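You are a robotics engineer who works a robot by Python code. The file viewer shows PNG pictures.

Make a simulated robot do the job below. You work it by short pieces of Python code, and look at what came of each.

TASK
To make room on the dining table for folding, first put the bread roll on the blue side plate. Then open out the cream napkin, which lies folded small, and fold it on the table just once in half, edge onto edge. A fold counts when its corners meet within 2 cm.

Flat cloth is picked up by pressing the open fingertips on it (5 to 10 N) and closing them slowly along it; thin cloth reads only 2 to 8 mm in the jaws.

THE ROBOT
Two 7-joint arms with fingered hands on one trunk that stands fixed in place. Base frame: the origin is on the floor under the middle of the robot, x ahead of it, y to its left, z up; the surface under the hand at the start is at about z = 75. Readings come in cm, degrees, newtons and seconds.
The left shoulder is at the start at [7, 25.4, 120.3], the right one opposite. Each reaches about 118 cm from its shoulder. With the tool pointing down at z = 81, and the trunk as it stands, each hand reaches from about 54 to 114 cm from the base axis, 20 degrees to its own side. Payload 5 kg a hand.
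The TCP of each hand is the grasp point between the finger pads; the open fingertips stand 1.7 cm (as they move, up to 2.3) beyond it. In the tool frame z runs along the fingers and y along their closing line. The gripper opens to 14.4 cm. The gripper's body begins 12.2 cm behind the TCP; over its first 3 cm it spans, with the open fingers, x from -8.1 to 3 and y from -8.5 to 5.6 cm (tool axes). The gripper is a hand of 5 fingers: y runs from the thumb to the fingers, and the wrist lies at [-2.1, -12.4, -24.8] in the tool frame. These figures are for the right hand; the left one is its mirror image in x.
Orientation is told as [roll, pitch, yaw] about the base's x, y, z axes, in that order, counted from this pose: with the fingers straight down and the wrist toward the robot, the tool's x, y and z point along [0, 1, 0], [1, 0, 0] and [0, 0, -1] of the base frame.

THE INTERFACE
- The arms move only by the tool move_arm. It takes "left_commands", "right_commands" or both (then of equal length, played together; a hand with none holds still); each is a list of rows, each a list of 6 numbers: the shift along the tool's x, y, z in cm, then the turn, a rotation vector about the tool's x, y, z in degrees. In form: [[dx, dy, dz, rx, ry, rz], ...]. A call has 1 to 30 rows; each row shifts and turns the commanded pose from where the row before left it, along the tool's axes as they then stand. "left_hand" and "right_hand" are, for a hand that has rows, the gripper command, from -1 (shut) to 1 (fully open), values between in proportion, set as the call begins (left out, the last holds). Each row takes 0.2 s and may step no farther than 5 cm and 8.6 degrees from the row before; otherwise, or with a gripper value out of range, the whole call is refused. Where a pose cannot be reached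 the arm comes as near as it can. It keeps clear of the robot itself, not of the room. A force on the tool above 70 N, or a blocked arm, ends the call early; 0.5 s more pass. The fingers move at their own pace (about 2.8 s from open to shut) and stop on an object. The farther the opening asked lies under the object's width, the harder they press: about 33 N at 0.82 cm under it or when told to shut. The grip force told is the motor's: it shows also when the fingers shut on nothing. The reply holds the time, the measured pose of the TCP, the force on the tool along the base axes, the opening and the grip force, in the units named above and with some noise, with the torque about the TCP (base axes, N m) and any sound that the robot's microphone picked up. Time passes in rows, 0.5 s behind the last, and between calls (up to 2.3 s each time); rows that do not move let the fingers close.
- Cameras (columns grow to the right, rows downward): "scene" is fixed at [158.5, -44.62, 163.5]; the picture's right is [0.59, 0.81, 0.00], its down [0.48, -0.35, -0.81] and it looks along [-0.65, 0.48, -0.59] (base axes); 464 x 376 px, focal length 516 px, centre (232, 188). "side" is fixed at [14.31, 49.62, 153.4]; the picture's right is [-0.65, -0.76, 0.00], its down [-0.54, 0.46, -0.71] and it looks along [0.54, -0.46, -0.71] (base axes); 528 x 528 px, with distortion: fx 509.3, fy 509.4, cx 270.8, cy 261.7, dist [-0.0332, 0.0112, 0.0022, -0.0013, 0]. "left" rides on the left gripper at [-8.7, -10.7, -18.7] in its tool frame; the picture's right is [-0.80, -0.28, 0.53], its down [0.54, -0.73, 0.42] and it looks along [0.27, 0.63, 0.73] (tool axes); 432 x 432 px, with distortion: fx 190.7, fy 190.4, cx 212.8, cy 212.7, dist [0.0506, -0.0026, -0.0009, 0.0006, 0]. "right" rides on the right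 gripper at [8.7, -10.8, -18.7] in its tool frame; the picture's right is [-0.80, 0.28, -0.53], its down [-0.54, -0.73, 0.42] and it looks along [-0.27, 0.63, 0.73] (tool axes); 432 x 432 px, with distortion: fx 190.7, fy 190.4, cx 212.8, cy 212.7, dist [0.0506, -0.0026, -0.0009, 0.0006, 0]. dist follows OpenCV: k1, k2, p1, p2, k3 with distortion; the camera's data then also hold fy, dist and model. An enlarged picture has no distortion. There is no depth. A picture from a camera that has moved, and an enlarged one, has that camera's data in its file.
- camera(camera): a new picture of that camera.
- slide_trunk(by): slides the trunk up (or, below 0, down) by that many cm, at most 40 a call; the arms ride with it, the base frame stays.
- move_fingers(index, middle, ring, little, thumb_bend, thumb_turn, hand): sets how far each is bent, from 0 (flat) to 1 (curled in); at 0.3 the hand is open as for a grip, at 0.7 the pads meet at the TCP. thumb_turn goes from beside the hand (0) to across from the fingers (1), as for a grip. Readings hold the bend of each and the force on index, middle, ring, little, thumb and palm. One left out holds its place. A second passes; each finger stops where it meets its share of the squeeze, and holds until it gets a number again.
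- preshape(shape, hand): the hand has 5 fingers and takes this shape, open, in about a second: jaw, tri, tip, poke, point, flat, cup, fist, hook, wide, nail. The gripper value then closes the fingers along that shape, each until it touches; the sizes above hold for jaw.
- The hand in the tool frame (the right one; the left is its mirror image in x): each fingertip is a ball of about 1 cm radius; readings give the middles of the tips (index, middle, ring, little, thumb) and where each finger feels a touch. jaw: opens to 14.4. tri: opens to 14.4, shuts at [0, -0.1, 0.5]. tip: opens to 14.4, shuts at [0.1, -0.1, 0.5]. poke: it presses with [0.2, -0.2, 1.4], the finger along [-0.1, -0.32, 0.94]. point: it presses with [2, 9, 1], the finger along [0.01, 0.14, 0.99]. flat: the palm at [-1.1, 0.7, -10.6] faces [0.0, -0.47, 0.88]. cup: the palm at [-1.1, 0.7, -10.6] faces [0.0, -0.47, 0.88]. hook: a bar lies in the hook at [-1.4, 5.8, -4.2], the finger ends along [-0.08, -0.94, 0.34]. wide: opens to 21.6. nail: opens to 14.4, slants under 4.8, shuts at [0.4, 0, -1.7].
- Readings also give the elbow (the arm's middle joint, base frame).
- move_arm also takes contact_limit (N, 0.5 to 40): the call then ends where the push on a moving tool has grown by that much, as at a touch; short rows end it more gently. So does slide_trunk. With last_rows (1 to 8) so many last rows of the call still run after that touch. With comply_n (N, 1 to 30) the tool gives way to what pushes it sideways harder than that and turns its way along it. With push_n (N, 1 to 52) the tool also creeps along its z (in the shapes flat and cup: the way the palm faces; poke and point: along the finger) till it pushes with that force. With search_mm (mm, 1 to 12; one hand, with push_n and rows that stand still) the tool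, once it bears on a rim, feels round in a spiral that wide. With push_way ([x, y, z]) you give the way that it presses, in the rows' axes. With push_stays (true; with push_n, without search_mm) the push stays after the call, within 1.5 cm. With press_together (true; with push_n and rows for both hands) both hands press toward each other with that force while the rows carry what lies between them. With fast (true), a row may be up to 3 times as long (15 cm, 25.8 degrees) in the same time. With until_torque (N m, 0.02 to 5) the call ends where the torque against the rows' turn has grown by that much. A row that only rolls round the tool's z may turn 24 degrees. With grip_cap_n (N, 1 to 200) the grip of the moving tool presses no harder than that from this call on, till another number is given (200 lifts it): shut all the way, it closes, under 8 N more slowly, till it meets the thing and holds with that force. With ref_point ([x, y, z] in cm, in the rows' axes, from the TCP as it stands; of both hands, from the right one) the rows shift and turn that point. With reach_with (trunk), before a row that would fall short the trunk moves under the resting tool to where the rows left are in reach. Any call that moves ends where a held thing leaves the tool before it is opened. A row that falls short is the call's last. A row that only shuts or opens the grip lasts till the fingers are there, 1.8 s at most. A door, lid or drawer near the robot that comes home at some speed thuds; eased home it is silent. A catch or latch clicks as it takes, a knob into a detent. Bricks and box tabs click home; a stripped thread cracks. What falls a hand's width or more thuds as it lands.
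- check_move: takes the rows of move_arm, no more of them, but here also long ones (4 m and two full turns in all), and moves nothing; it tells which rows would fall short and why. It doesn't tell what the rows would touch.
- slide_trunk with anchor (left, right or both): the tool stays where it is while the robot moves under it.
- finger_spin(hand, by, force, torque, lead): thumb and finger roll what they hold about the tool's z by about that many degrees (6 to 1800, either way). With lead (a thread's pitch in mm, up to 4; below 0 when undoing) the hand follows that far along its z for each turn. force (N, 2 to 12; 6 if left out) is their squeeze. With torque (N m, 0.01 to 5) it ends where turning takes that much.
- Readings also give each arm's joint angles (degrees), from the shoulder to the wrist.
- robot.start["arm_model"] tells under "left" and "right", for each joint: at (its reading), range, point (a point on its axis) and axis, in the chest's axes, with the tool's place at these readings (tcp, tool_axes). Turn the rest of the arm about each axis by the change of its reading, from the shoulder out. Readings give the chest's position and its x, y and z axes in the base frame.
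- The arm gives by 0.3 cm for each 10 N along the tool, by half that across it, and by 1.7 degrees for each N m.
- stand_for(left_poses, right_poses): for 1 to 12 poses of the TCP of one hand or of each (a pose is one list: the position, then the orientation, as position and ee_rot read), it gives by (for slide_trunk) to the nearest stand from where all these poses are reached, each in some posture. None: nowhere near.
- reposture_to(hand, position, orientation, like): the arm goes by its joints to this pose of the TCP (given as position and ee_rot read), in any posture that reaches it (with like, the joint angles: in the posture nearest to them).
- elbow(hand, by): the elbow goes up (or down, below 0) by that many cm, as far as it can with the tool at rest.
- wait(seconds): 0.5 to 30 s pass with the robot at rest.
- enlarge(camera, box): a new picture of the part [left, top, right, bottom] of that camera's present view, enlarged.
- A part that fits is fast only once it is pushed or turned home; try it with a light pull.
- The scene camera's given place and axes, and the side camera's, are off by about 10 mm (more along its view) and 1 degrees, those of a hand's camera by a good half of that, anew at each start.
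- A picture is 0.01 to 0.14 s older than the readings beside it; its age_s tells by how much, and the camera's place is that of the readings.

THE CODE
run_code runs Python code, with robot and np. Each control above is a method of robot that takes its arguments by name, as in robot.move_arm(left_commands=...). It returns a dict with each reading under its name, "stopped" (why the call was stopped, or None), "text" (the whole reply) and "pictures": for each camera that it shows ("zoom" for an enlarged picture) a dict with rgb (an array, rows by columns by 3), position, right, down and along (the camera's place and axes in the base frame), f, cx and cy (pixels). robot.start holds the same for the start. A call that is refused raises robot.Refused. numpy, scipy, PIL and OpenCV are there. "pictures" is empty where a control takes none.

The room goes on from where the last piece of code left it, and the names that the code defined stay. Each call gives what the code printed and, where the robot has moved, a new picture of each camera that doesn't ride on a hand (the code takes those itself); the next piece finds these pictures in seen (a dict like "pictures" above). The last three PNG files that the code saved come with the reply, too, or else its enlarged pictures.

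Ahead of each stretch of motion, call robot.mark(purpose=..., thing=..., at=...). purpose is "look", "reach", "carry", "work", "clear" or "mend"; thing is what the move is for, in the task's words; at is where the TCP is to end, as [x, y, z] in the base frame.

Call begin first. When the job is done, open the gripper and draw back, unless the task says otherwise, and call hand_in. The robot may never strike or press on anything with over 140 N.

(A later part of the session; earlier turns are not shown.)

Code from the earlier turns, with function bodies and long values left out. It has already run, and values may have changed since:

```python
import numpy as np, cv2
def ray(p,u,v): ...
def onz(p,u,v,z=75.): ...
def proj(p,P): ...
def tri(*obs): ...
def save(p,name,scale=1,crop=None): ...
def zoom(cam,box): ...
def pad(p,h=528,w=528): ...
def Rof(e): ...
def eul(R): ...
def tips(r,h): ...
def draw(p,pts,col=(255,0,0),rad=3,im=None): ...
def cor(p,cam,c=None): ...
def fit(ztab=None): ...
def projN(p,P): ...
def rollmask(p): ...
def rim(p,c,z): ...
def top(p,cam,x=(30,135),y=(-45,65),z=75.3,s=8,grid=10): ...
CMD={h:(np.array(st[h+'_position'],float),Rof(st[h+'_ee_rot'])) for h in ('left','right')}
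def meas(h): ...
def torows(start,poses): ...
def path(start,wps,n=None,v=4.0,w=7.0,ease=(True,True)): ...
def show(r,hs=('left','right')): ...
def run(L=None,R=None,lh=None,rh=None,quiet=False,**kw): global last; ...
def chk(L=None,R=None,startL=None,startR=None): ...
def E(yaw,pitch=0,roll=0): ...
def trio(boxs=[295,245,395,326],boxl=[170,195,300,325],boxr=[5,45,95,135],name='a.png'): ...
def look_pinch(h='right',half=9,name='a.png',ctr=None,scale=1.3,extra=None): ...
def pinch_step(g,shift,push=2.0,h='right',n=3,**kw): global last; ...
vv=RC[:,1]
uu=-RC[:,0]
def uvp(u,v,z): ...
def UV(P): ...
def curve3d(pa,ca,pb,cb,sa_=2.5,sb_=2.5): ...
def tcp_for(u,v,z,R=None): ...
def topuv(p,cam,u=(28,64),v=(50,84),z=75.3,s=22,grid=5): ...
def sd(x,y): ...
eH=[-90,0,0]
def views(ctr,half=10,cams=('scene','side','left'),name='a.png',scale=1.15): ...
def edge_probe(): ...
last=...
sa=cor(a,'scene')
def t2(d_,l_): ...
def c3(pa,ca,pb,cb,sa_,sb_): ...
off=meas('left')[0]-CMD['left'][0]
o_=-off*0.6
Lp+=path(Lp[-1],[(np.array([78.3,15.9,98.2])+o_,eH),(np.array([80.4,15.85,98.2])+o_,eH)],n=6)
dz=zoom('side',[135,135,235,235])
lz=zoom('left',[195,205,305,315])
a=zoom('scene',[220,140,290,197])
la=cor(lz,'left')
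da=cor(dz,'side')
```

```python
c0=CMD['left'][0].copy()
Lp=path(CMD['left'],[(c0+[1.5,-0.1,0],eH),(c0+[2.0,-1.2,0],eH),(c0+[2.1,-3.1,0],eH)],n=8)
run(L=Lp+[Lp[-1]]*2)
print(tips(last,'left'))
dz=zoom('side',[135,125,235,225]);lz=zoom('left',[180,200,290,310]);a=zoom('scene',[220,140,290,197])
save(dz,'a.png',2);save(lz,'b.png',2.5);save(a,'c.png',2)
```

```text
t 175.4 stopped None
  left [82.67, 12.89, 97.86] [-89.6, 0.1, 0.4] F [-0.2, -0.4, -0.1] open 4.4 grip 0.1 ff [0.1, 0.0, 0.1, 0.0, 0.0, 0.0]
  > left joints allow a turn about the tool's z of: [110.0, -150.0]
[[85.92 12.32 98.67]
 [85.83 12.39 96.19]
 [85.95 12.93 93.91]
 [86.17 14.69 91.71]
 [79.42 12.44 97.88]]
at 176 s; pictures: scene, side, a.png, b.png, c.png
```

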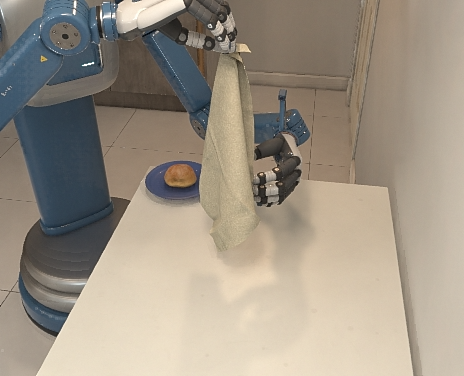

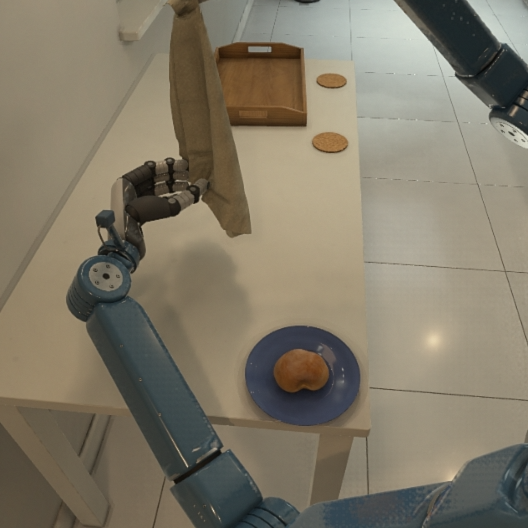

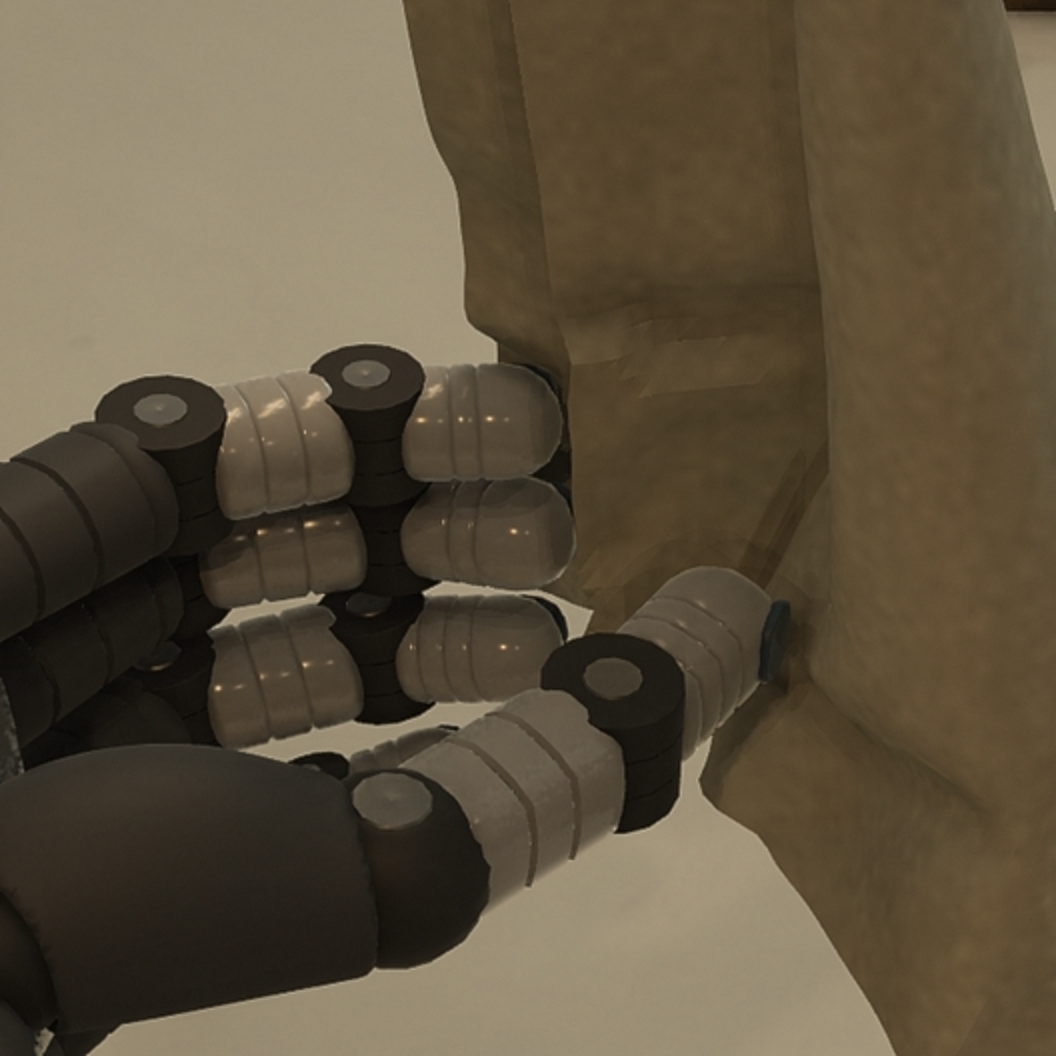

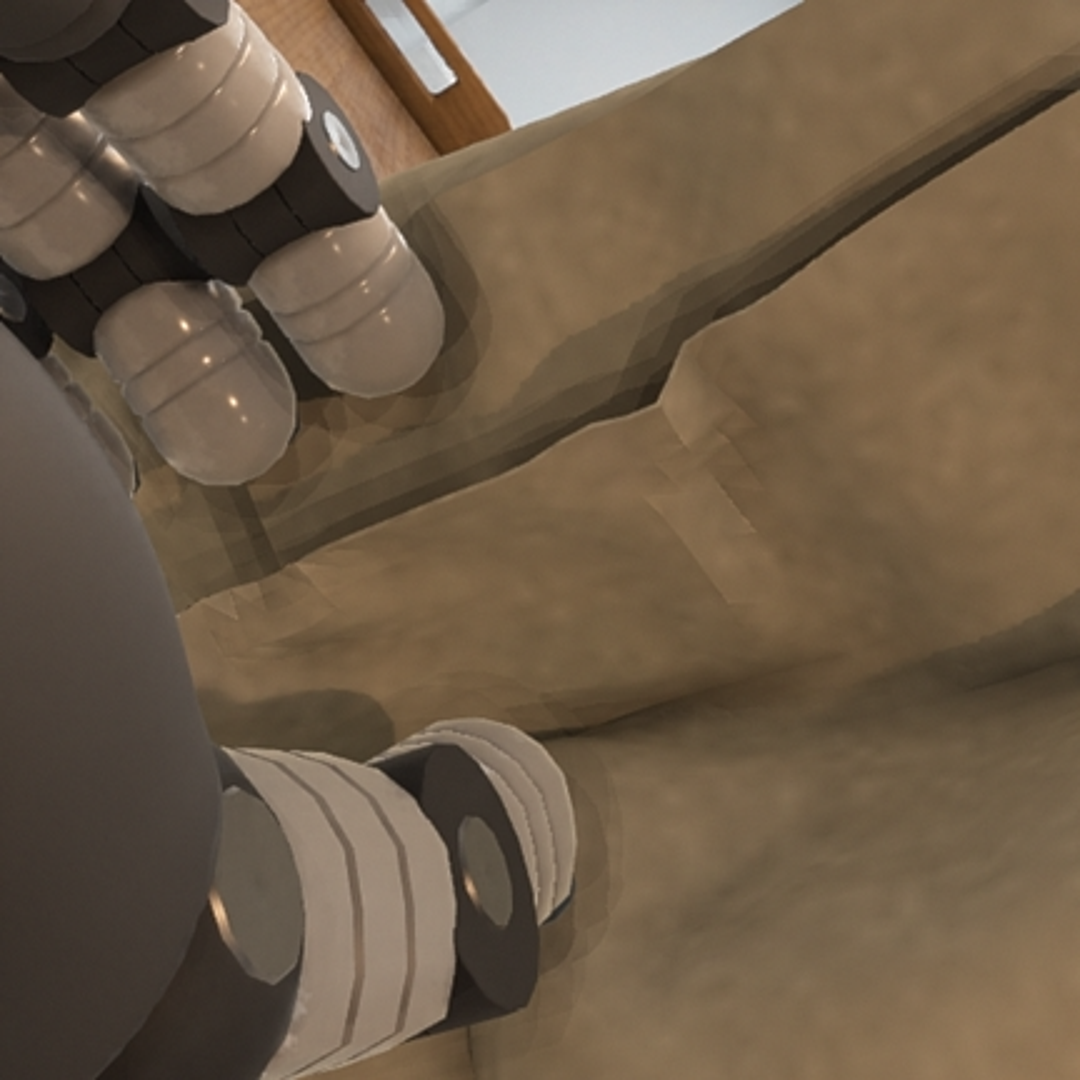

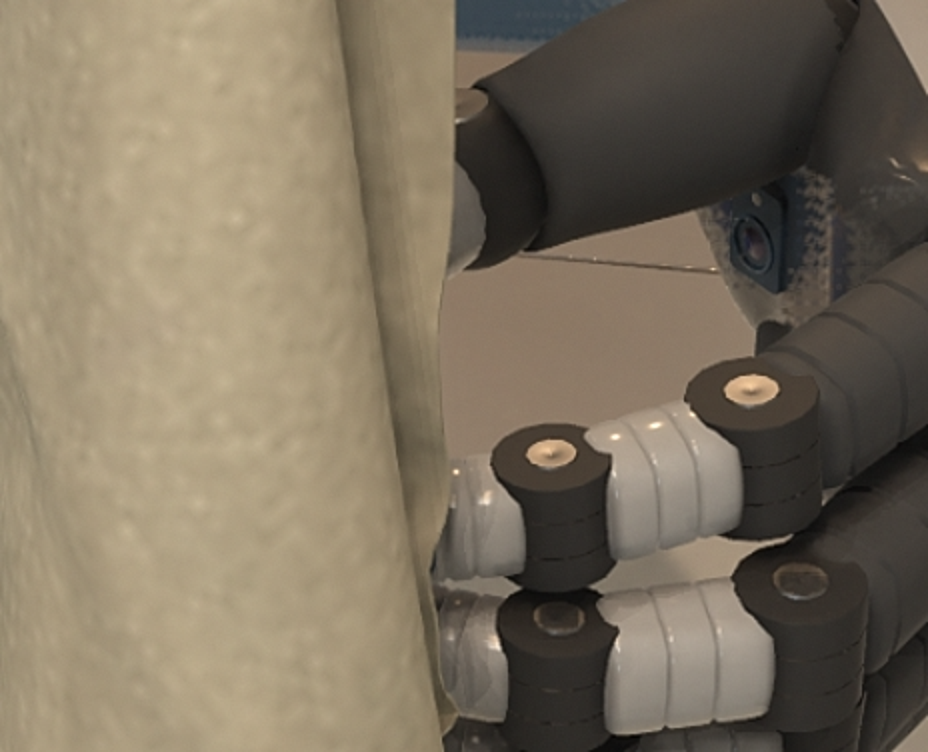

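```python
la=cor(lz,'left');da=cor(dz,'side')
print('kink1',t2((570,365),(658,405)),'kink2',t2((560,320),(682,343)))
print(c3(la,[(200,602),(290,566),(380,523),(470,487),(560,440)],da,[(590,630),(585,590),(577,550),(573,450),(570,365),(560,320)],2.5,2))
print('pleat',c3(la,[(470,1040),(470,960),(600,730),(680,697)],da,[(700,790),(730,700),(775,580),(810,490),(828,450)],2.5,2))
```

```text
kink1 (array([ 82.47,  12.52, 101.85]), [0.0, 0.0]) kink2 (array([ 83.12,  12.25, 102.33]), [0.03, 0.03])
[[ 83.53  12.28  95.45   0.15]
 [ 83.09  12.53  96.82   0.  ]
 [ 82.92  12.63  98.19   0.  ]
 [ 82.74  12.61  99.42   0.01]
 [ 82.73  12.5  100.62   0.  ]]
pleat [[76.99 13.75 97.89  0.01]
 [77.89 12.92 97.73  0.01]
 [80.81  9.16 98.61  0.  ]
 [80.75  8.79 99.51  0.15]]
at 176 s; pictures: none, as the robot has not moved
```

```python
o=views((82.7,11,99),half=10,cams=('scene','side','left'),name='a.png',scale=1.15)
o2=views((82.7,10,104),half=32,cams=('scene','side','left'),name='b.png',scale=1.15)
```

```text
at 179 s; pictures: a.png, b.png
```

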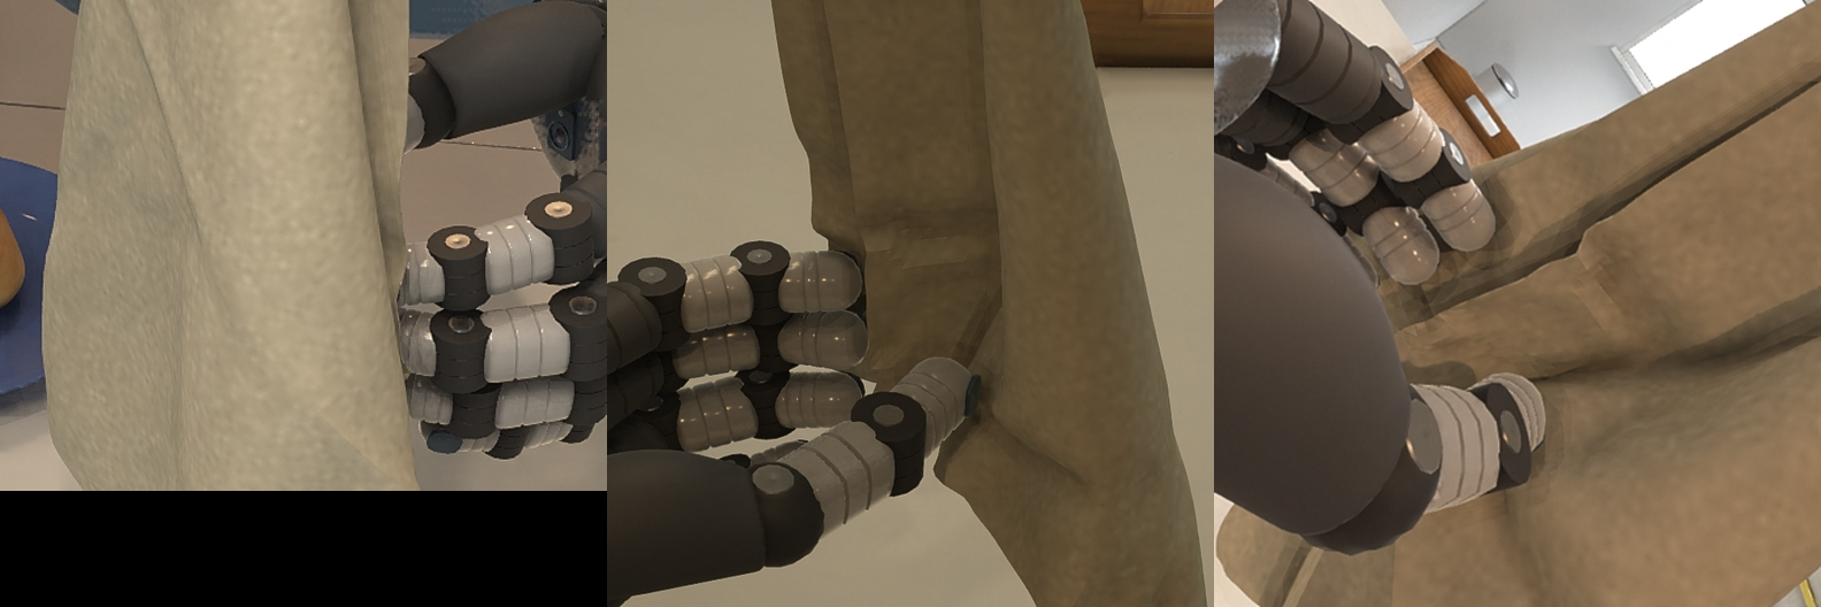

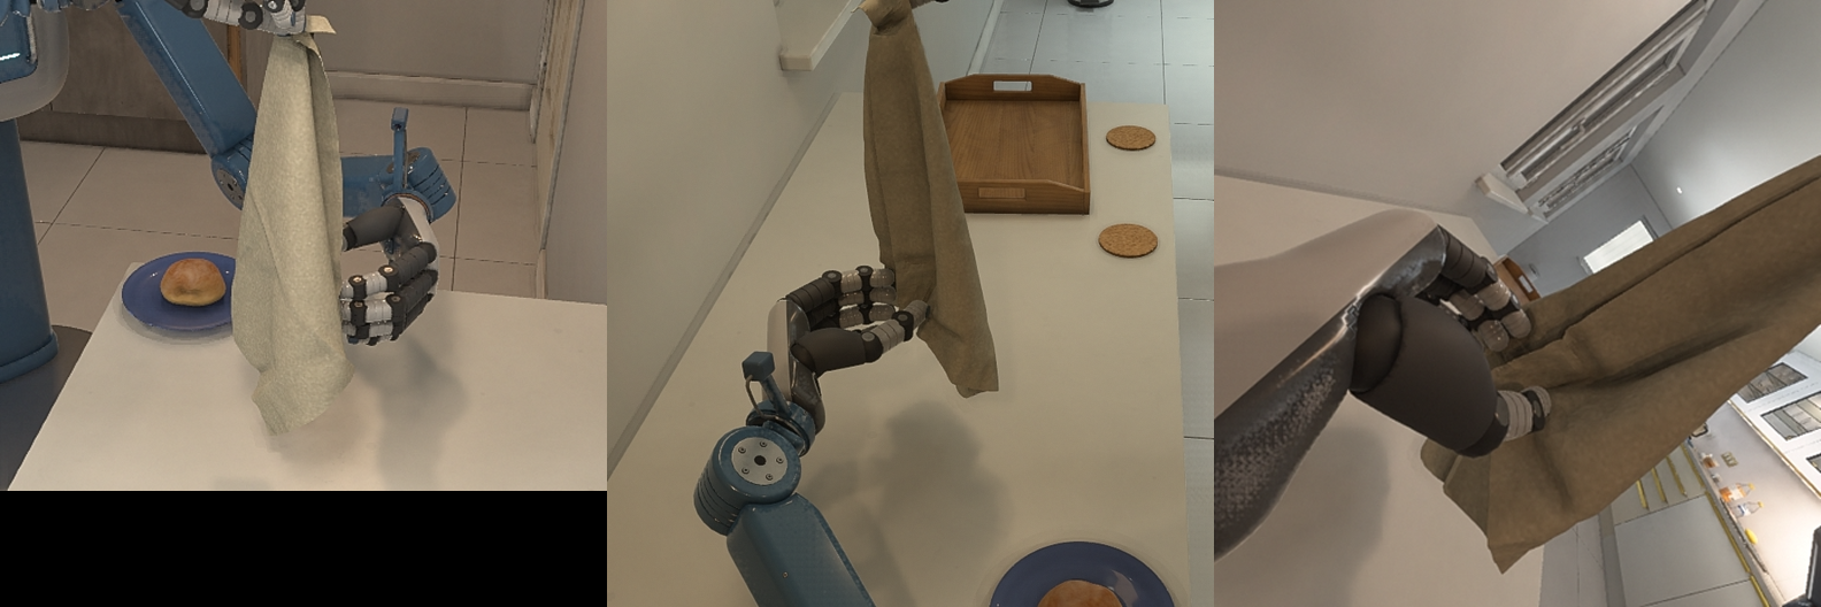

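```python
robot.mark(purpose="reach",thing="napkin corner",at=[82.4,10.4,98.3])
run(L=path(CMD['left'],[((82.3,10.4,98.3),eH)],n=4))
o=views((82.7,9.5,98.5),half=8,cams=('scene','side','left'),name='a.png',scale=1.15)
print(tips(last,'left'))
```

```text
t 180.1 stopped None
  left [82.35, 10.25, 97.81] [-89.6, 0.1, 0.4] F [-0.2, 0.3, -0.8] open 4.4 grip 0.1 ff [0.0, 0.0, 0.0, 0.1, 0.0, 0.0]
  > left joints allow a turn about the tool's z of: [120.0, -160.0]
[[85.6   9.68 98.62]
 [85.51  9.75 96.14]
 [85.63 10.29 93.86]
 [85.85 12.05 91.66]
 [79.1   9.8  97.83]]
at 180 s; pictures: scene, side, a.png
```

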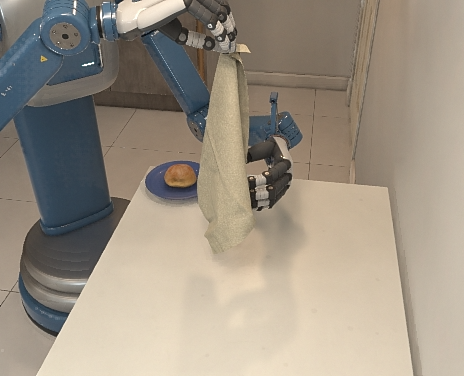

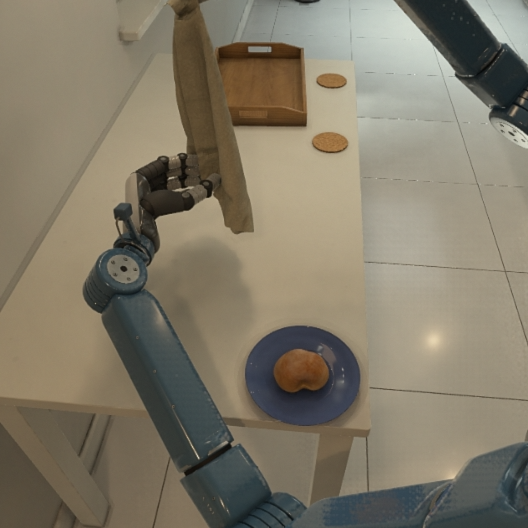

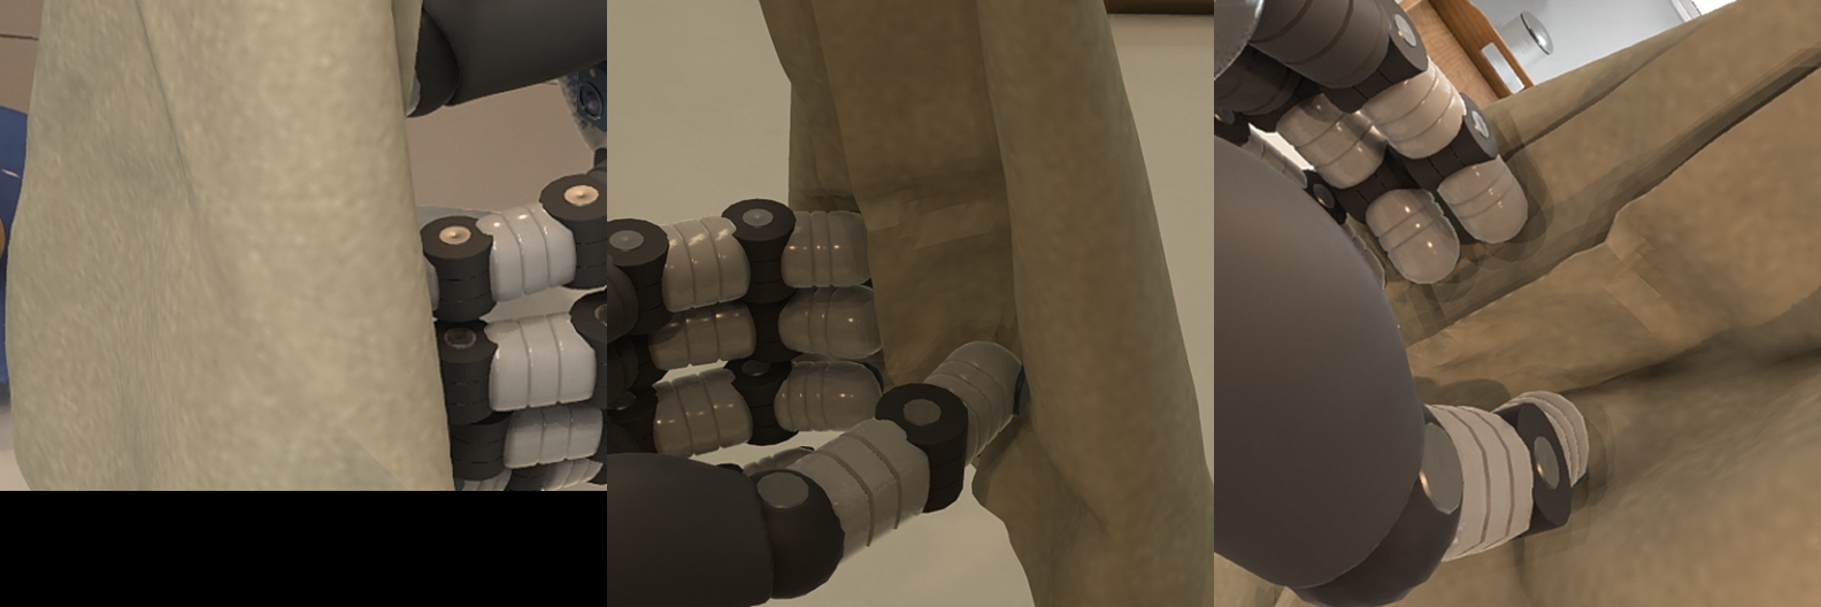

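```python
da=o['side'];la=o['left']
print(da['rgb'].shape,la['rgb'].shape)
T=tips(last,'left')
def enh(rgb):
    lab=cv2.cvtColor(rgb,cv2.COLOR_RGB2LAB);lab[...,0]=cv2.createCLAHE(2.5,(4,4)).apply(lab[...,0]);return cv2.cvtColor(lab,cv2.COLOR_LAB2RGB)
save(enh(da['rgb']),'a.png',2); save(enh(la['rgb']),'b.png',2.5)
print(projN(da,T)*2, projN(la,T)*2.5)
```

```text
(528, 528, 3) (432, 432, 3)
[[331.51 510.55]
 [348.28 644.72]
 [332.3  769.42]
 [250.74 914.32]
 [568.48 743.41]] [[459.95 370.02]
 [338.99 450.48]
 [212.16 503.18]
 [ 37.01 527.98]
 [543.39 777.15]]
at 180 s; pictures: a.png, b.png
```

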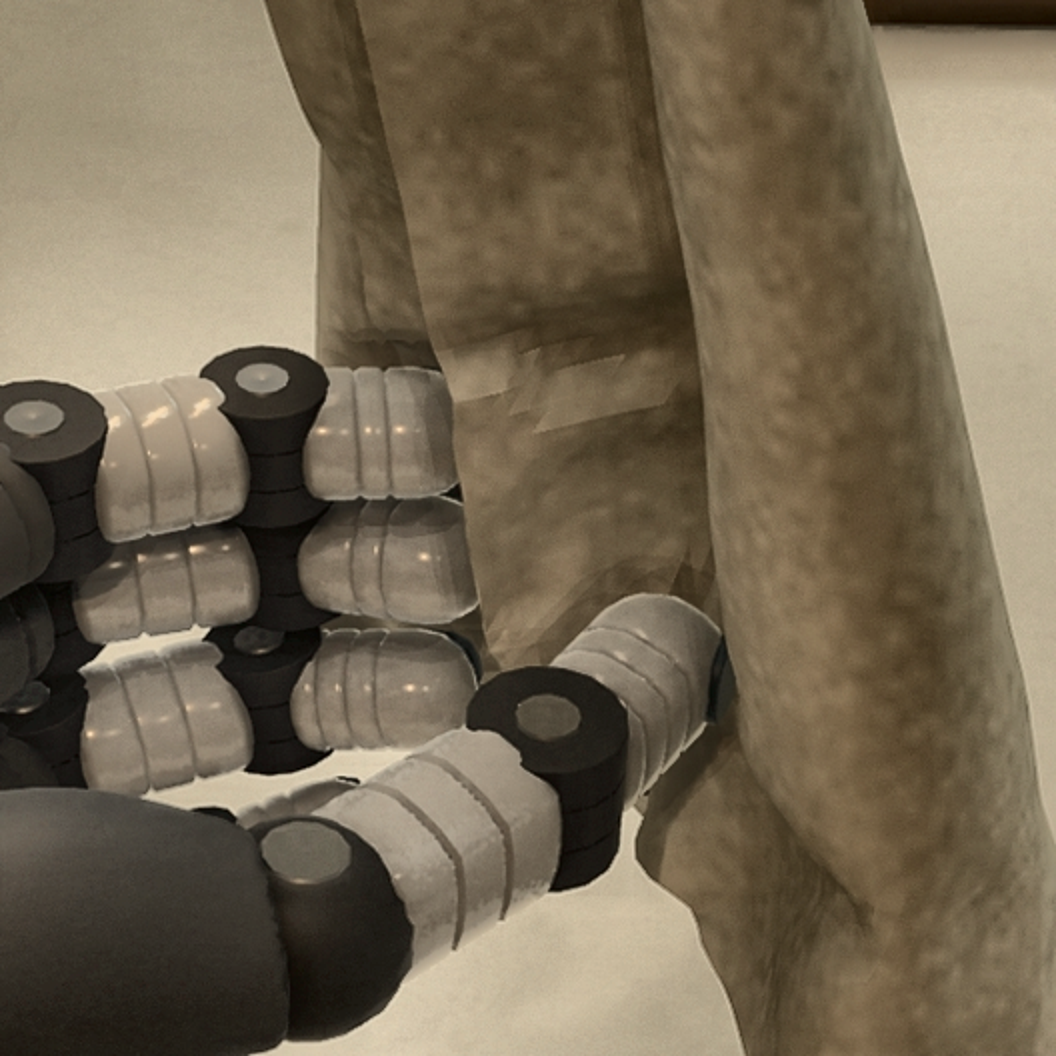

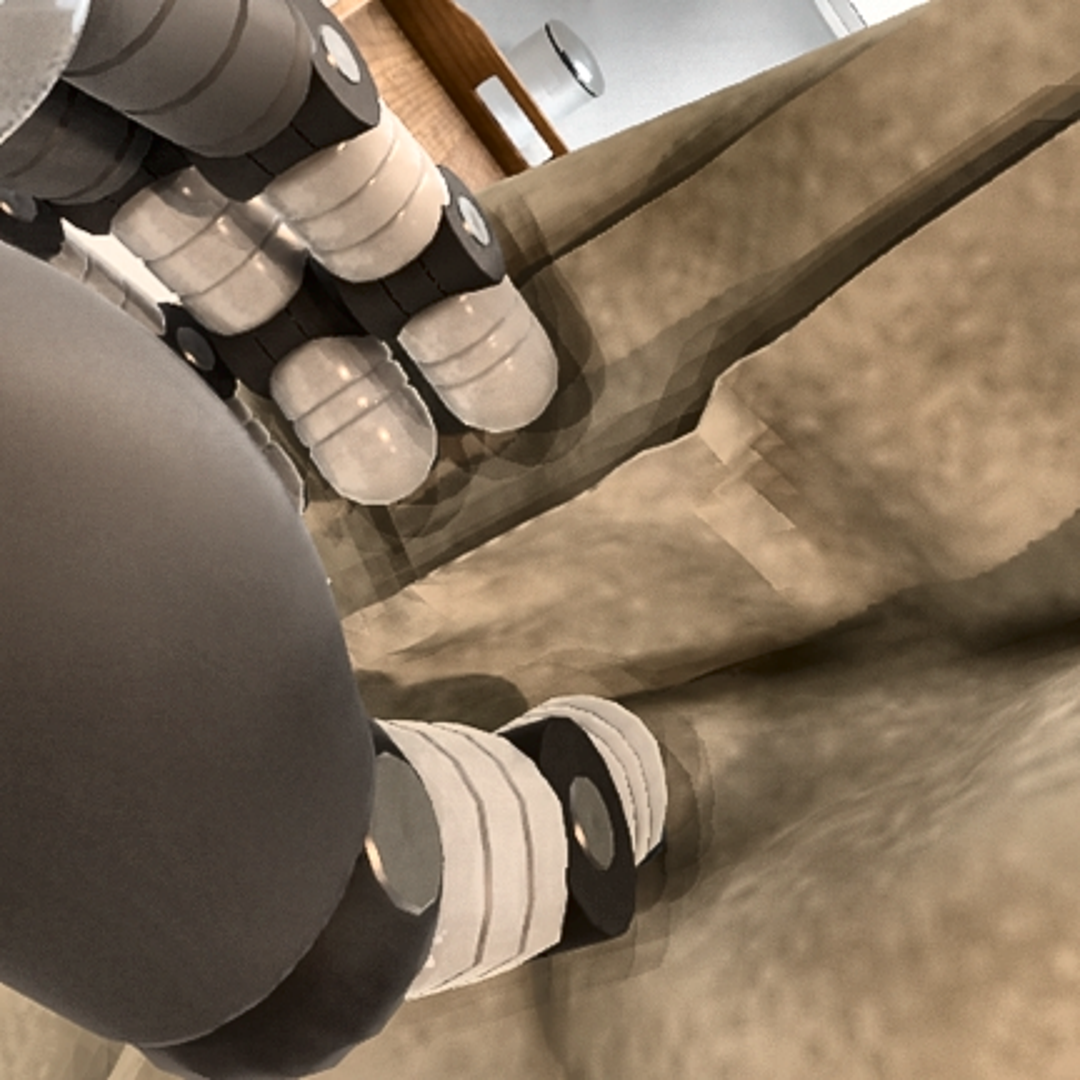

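```python
da=cor(o['side'],'side');la=cor(o['left'],'left')
print(projN(da,T)*2, projN(la,T)*2.5)
edge_l=[(1060,130),(900,245),(800,320),(720,375),(697,432),(600,482),(500,537),(410,585),(345,622)]
edge_d=[(357,0),(385,130),(410,260),(425,330),(445,375),(455,420),(468,520),(480,600),(490,660)]
print(np.round(c3(la,edge_l,da,edge_d,2.5,2),2))
```

```text
[[410.68 445.6 ]
 [427.39 580.82]
 [411.23 706.42]
 [329.33 852.23]
 [648.68 680.16]] [[488.29 378.44]
 [363.65 458.43]
 [233.84 510.04]
 [ 55.95 532.89]
 [571.68 798.11]]
[[ 83.4   10.77 107.63   0.02]
 [ 83.17  10.73 105.17   0.01]
 [ 82.99  10.72 103.57   0.01]
 [ 82.95  10.59 102.23   0.01]
 [ 82.3   10.75 101.66   0.  ]
 [ 82.43  10.66 100.07   0.02]
 [ 82.57  10.54  98.36   0.01]
 [ 82.72  10.41  96.7    0.01]
 [ 83.12  10.11  95.67   0.42]]
at 180 s; pictures: none, as the robot has not moved
```

```python
robot.mark(purpose="reach",thing="napkin corner",at=[82.4,9.4,98.3])
run(L=path(CMD['left'],[((82.4,9.4,98.3),eH)],n=4),lh=-0.75)
o=views((82.5,9.0,98.5),half=8,cams=('side','left'),name='c.png',scale=1.0)
T=tips(last,'left');print(T)
da=cor(o['side'],'side');la=cor(o['left'],'left')
save(enh(da['rgb']),'a.png',2); save(enh(la['rgb']),'b.png',2.5)
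print(projN(da,T)*2, projN(la,T)*2.5)
```

```text
t 181.5 stopped None
  left [82.52, 9.17, 97.86] [-89.6, 0.1, 0.4] F [0.2, 0.2, 0.2] open 1.9 grip 7.5 ff [0.1, 0.0, 0.0, 0.1, 0.1, 0.0]
  > left joints allow a turn about the tool's z of: [120.0, -160.0]
[[84.03  8.7  98.6 ]
 [84.18  8.67 96.29]
 [83.89  9.19 93.9 ]
 [84.17 10.92 91.88]
 [81.03  8.96 98.01]]
[[482.68 472.43]
 [493.53 591.44]
 [492.1  736.34]
 [405.43 872.65]
 [584.34 598.7 ]] [[526.7  461.11]
 [407.85 524.87]
 [276.32 602.63]
 [104.84 619.55]
 [544.48 651.61]]
at 182 s; pictures: scene, side, c.png, a.png, b.png
```

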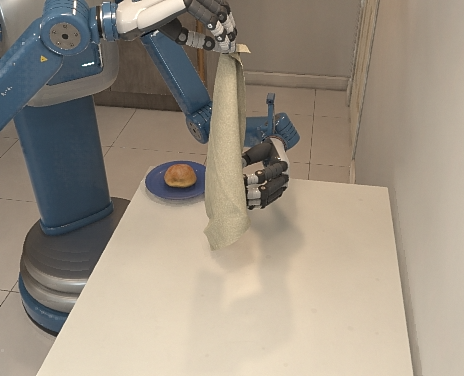

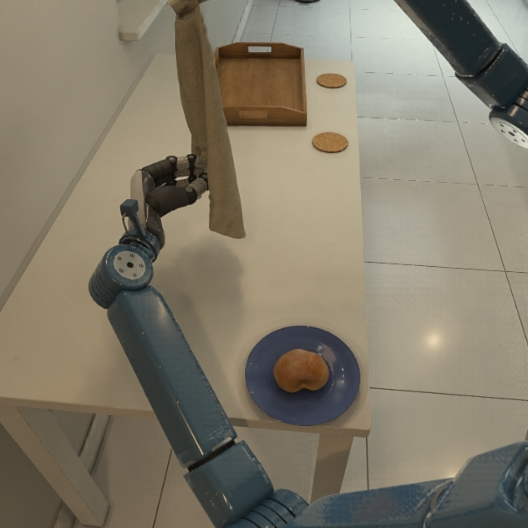

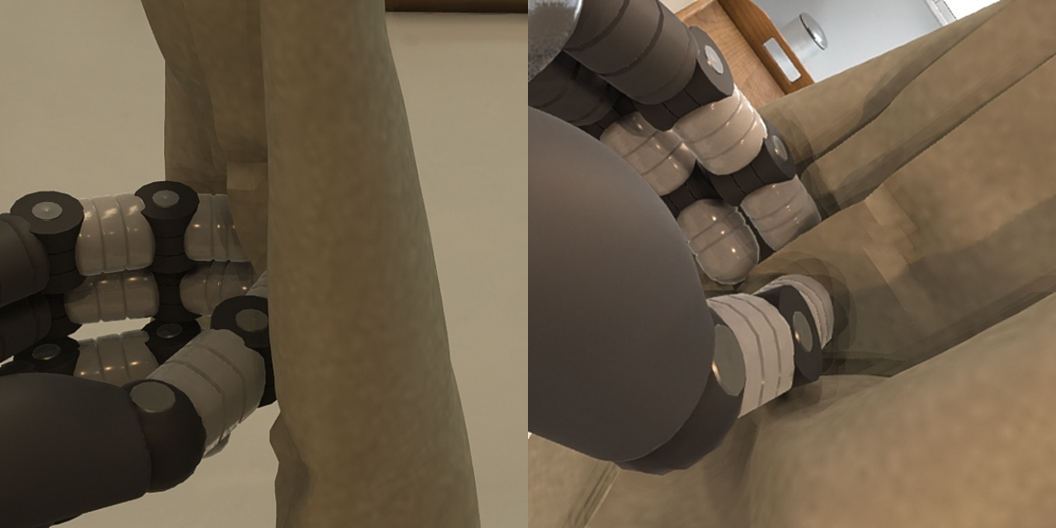

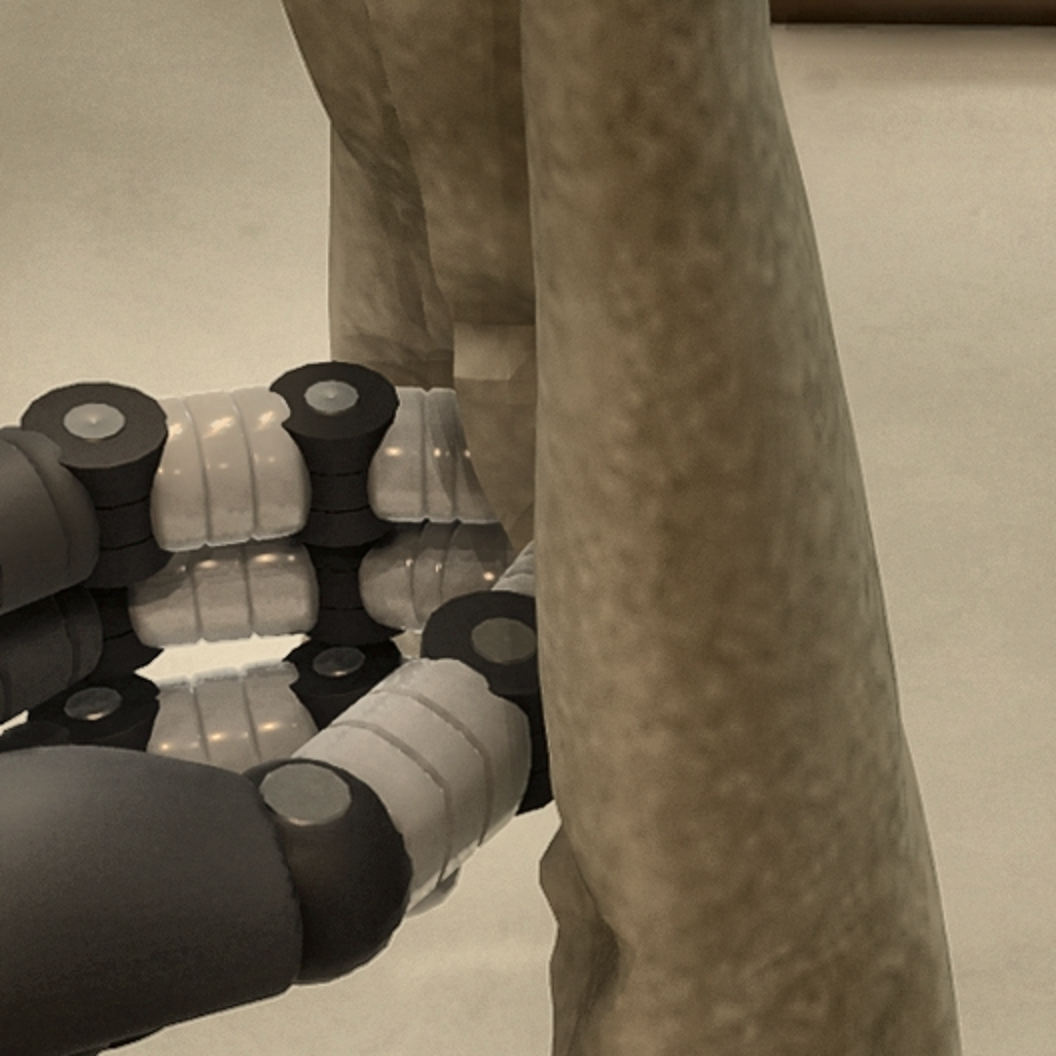

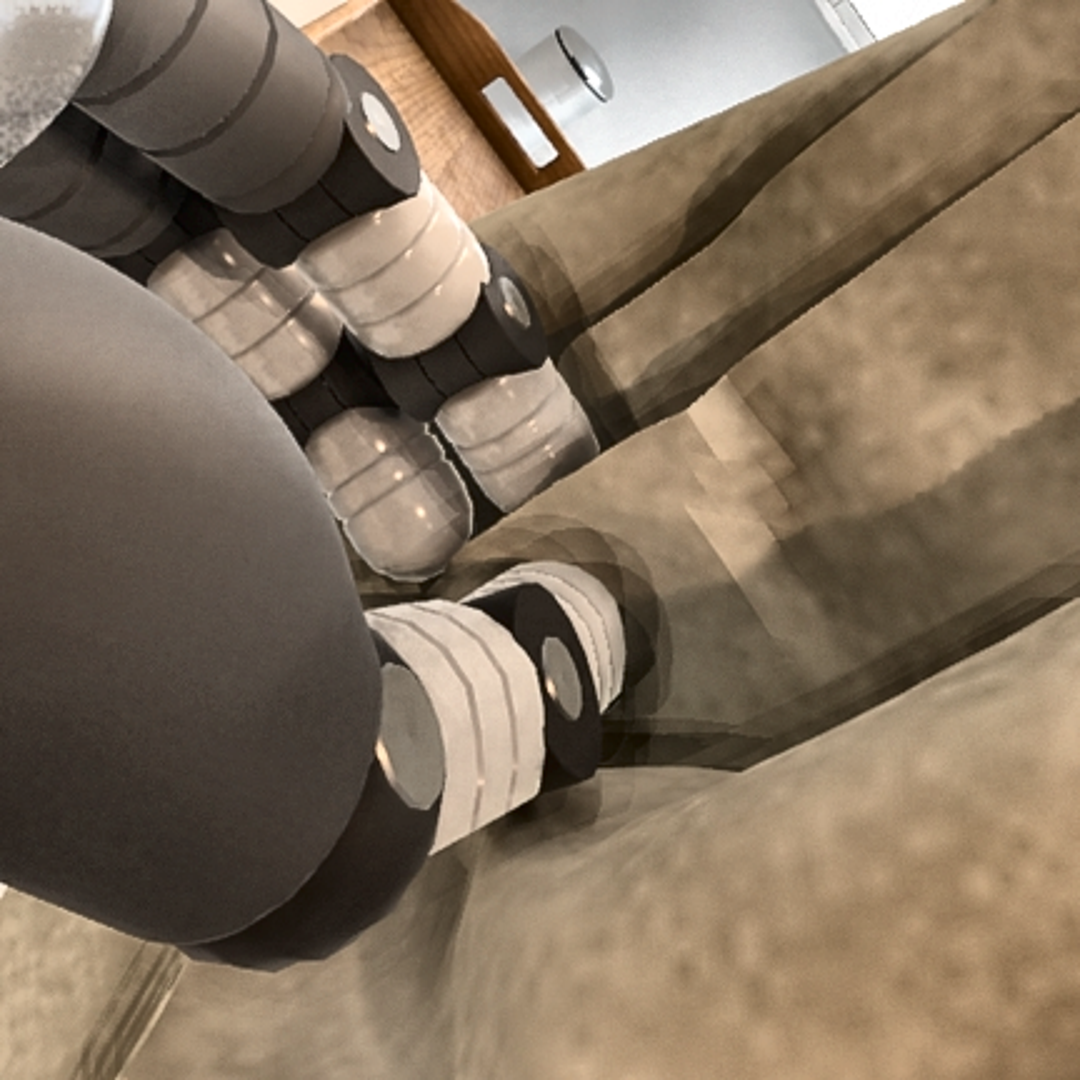

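```python
edge_l=[(1075,115),(900,245),(725,378),(688,410),(600,455),(550,485),(500,520),(450,565)]
edge_d=[(368,0),(395,110),(425,220),(450,310),(455,390),(470,470),(495,525),(515,560)]
print(np.round(c3(la,edge_l,da,edge_d,2.5,2),2))
print(last['text'])
```

```text
[[ 83.11  10.28 107.84   0.12]
 [ 83.17   9.85 105.19   0.01]
 [ 82.97   9.56 102.2    0.01]
 [ 82.75   9.72 101.58   0.01]
 [ 82.92   9.6  100.07   0.01]
 [ 83.06   9.37  99.11   0.01]
 [ 83.21   8.98  98.     0.  ]
 [ 83.35   8.64  97.03   0.28]]
t: 181.5
left_position: [82.52, 9.17, 97.86]
left_ee_rot: [-89.6, 0.1, 0.4]
left_ft_force: [0.2, 0.2, 0.2]
left_wrist_torque: [0.0, -0.02, -0.03]
left_opening: 1.9
left_gripper_force: 7.5
left_shape: jaw
left_bend: [0.68, 0.67, 0.68, 0.68, 0.65, 1.0]
left_finger forces: [0.1, 0.0, 0.0, 0.1, 0.1, 0.0]
left_fingertips: [[-0.75, 1.51, 0.48], [1.56, 1.66, 0.52], [3.96, 1.38, 0.02], [5.99, 1.67, -1.7], [-0.15, -1.49, 0.2]]
left_joint angles: [24.7, 14.8, -4.9, 92.7, 84.7, -51.9, 33.3]
left_elbow: [29.05, 37.07, 80.81]
right_position: [82.12, 8.47, 129.33]
right_ee_rot: [0.8, -52.3, 63.4]
right_ft_force: [0.3, -0.1, -1.1]
right_wrist_torque: [-0.01, 0.02, 0.01]
right_opening: 0.0
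right_gripper_force: 7.4
right_shape: jaw
right_bend: [0.69, 0.71, 0.71, 0.71, 0.7, 1.0]
right_finger forces: [0.1, 0.1, 0.1, 0.0, 0.1, 0.0]
right_fingertips: [[0.88, 0.51, 0.61], [-1.52, 0.2, 0.49], [-3.92, 0.21, 0.13], [-6.08, 0.52, -1.66], [-0.16, -1.21, 0.52]]
right_joint angles: [68.6, 22.5, -37.5, 94.1, 82.9, -44.2, -11.6]
right_elbow: [48.99, -41.23, 106.92]
left joints allow a turn about the tool's z of: [120.0, -160.0]
trunk travel left (down, up): [-29.9, 64.1]
chest position: [0.72, 0.07, 120.29]
chest axes: [[1.0, 0.0, -0.0062], [0.0, 1.0, -0.0003], [0.0062, 0.0003, 1.0]]
at 182 s; pictures: none, as the robot has not moved
```

```python
r=robot.camera(camera='left');print(r['text'][:900])
o=look_pinch(h='left',half=5,name='a.png',ctr=(82.5,8.8,97.5),scale=1.5)
```

```text
taken
at 184 s; pictures: none, as the robot has not moved
```

```python
print(o.keys(), r.keys())
for k,n in zip(o.keys(),['a.png','b.png','c.png']): save(enh(o[k]['rgb']),n,2)
```

```text
dict_keys(['scene', 'side', 'left']) dict_keys(['stopped', 'text', 'taken', 'pictures'])
at 184 s; pictures: a.png, b.png, c.png
```

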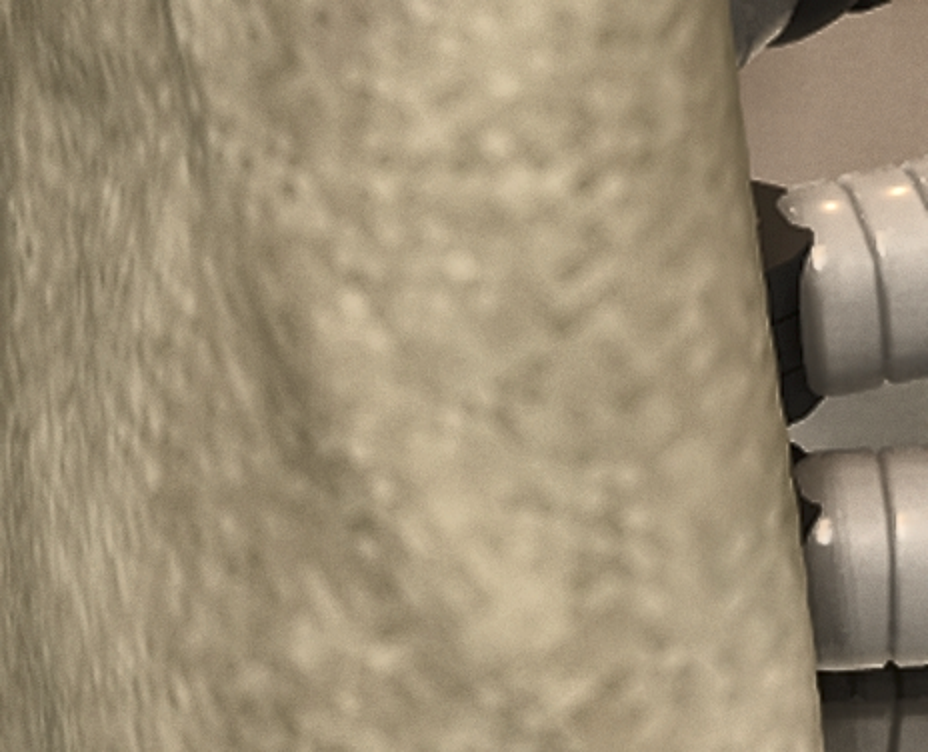

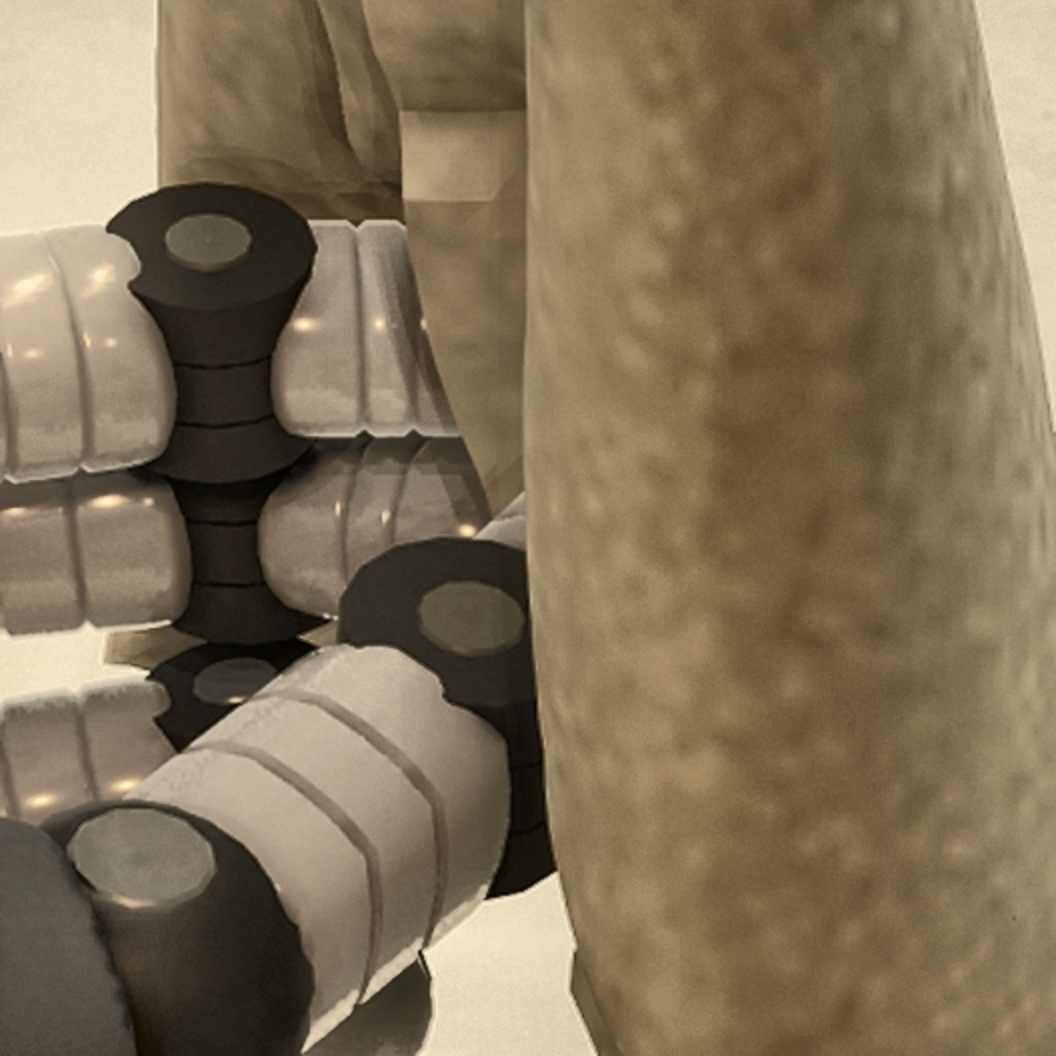

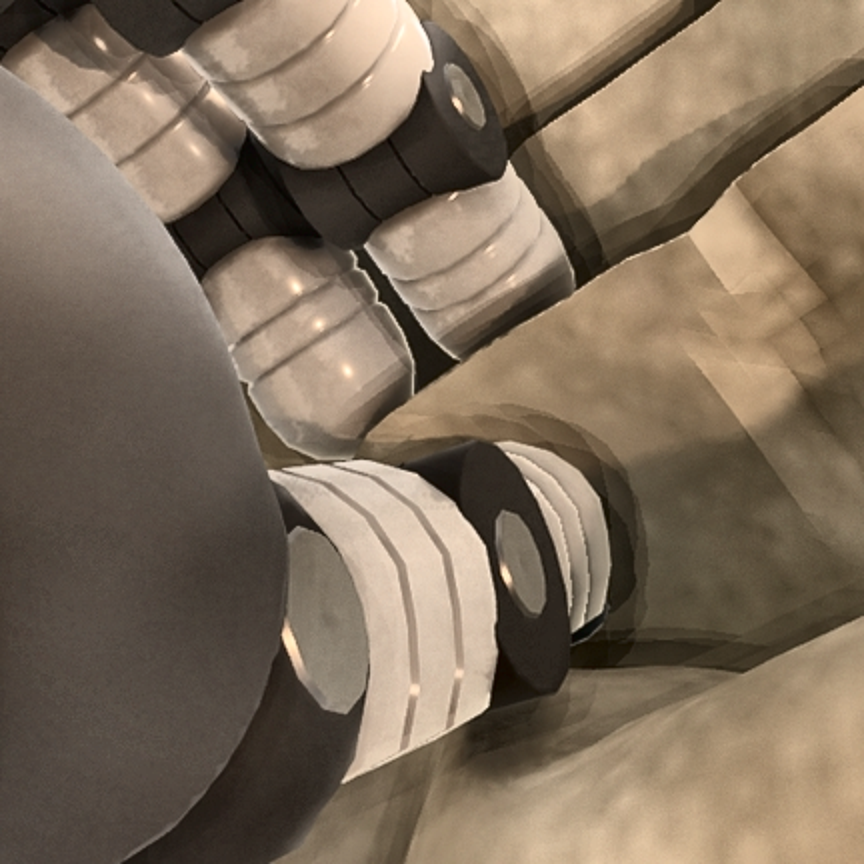

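```python
robot.mark(purpose="work",thing="napkin corner",at=[82.4,16.5,100.5])
c=CMD['left']
run(L=[c]*3+path(c,[((82.4,16.5,100.5),eH)],n=6),lh=-1,grip_cap_n=9)
print(last['left_fingertips'])
o=views((82.5,14,100),half=9,cams=('scene','side','left'),name='a.png',scale=1.15)
```

```text
t 186.5 stopped None
  left [82.54, 16.14, 100.04] [-89.6, 0.1, 0.4] F [0.9, 0.0, -0.5] open 0.74 grip 9.0 ff [0.0, 0.0, 0.1, 0.1, 0.0, 0.0]
  > left joints allow a turn about the tool's z of: [110.0, -150.0]
[[-0.82, 0.99, 0.37], [1.46, 1.04, 0.35], [3.89, 0.72, -0.06], [6.19, 1.0, -1.69], [0.1, -0.84, 0.17]]
at 187 s; pictures: scene, side, a.png
```

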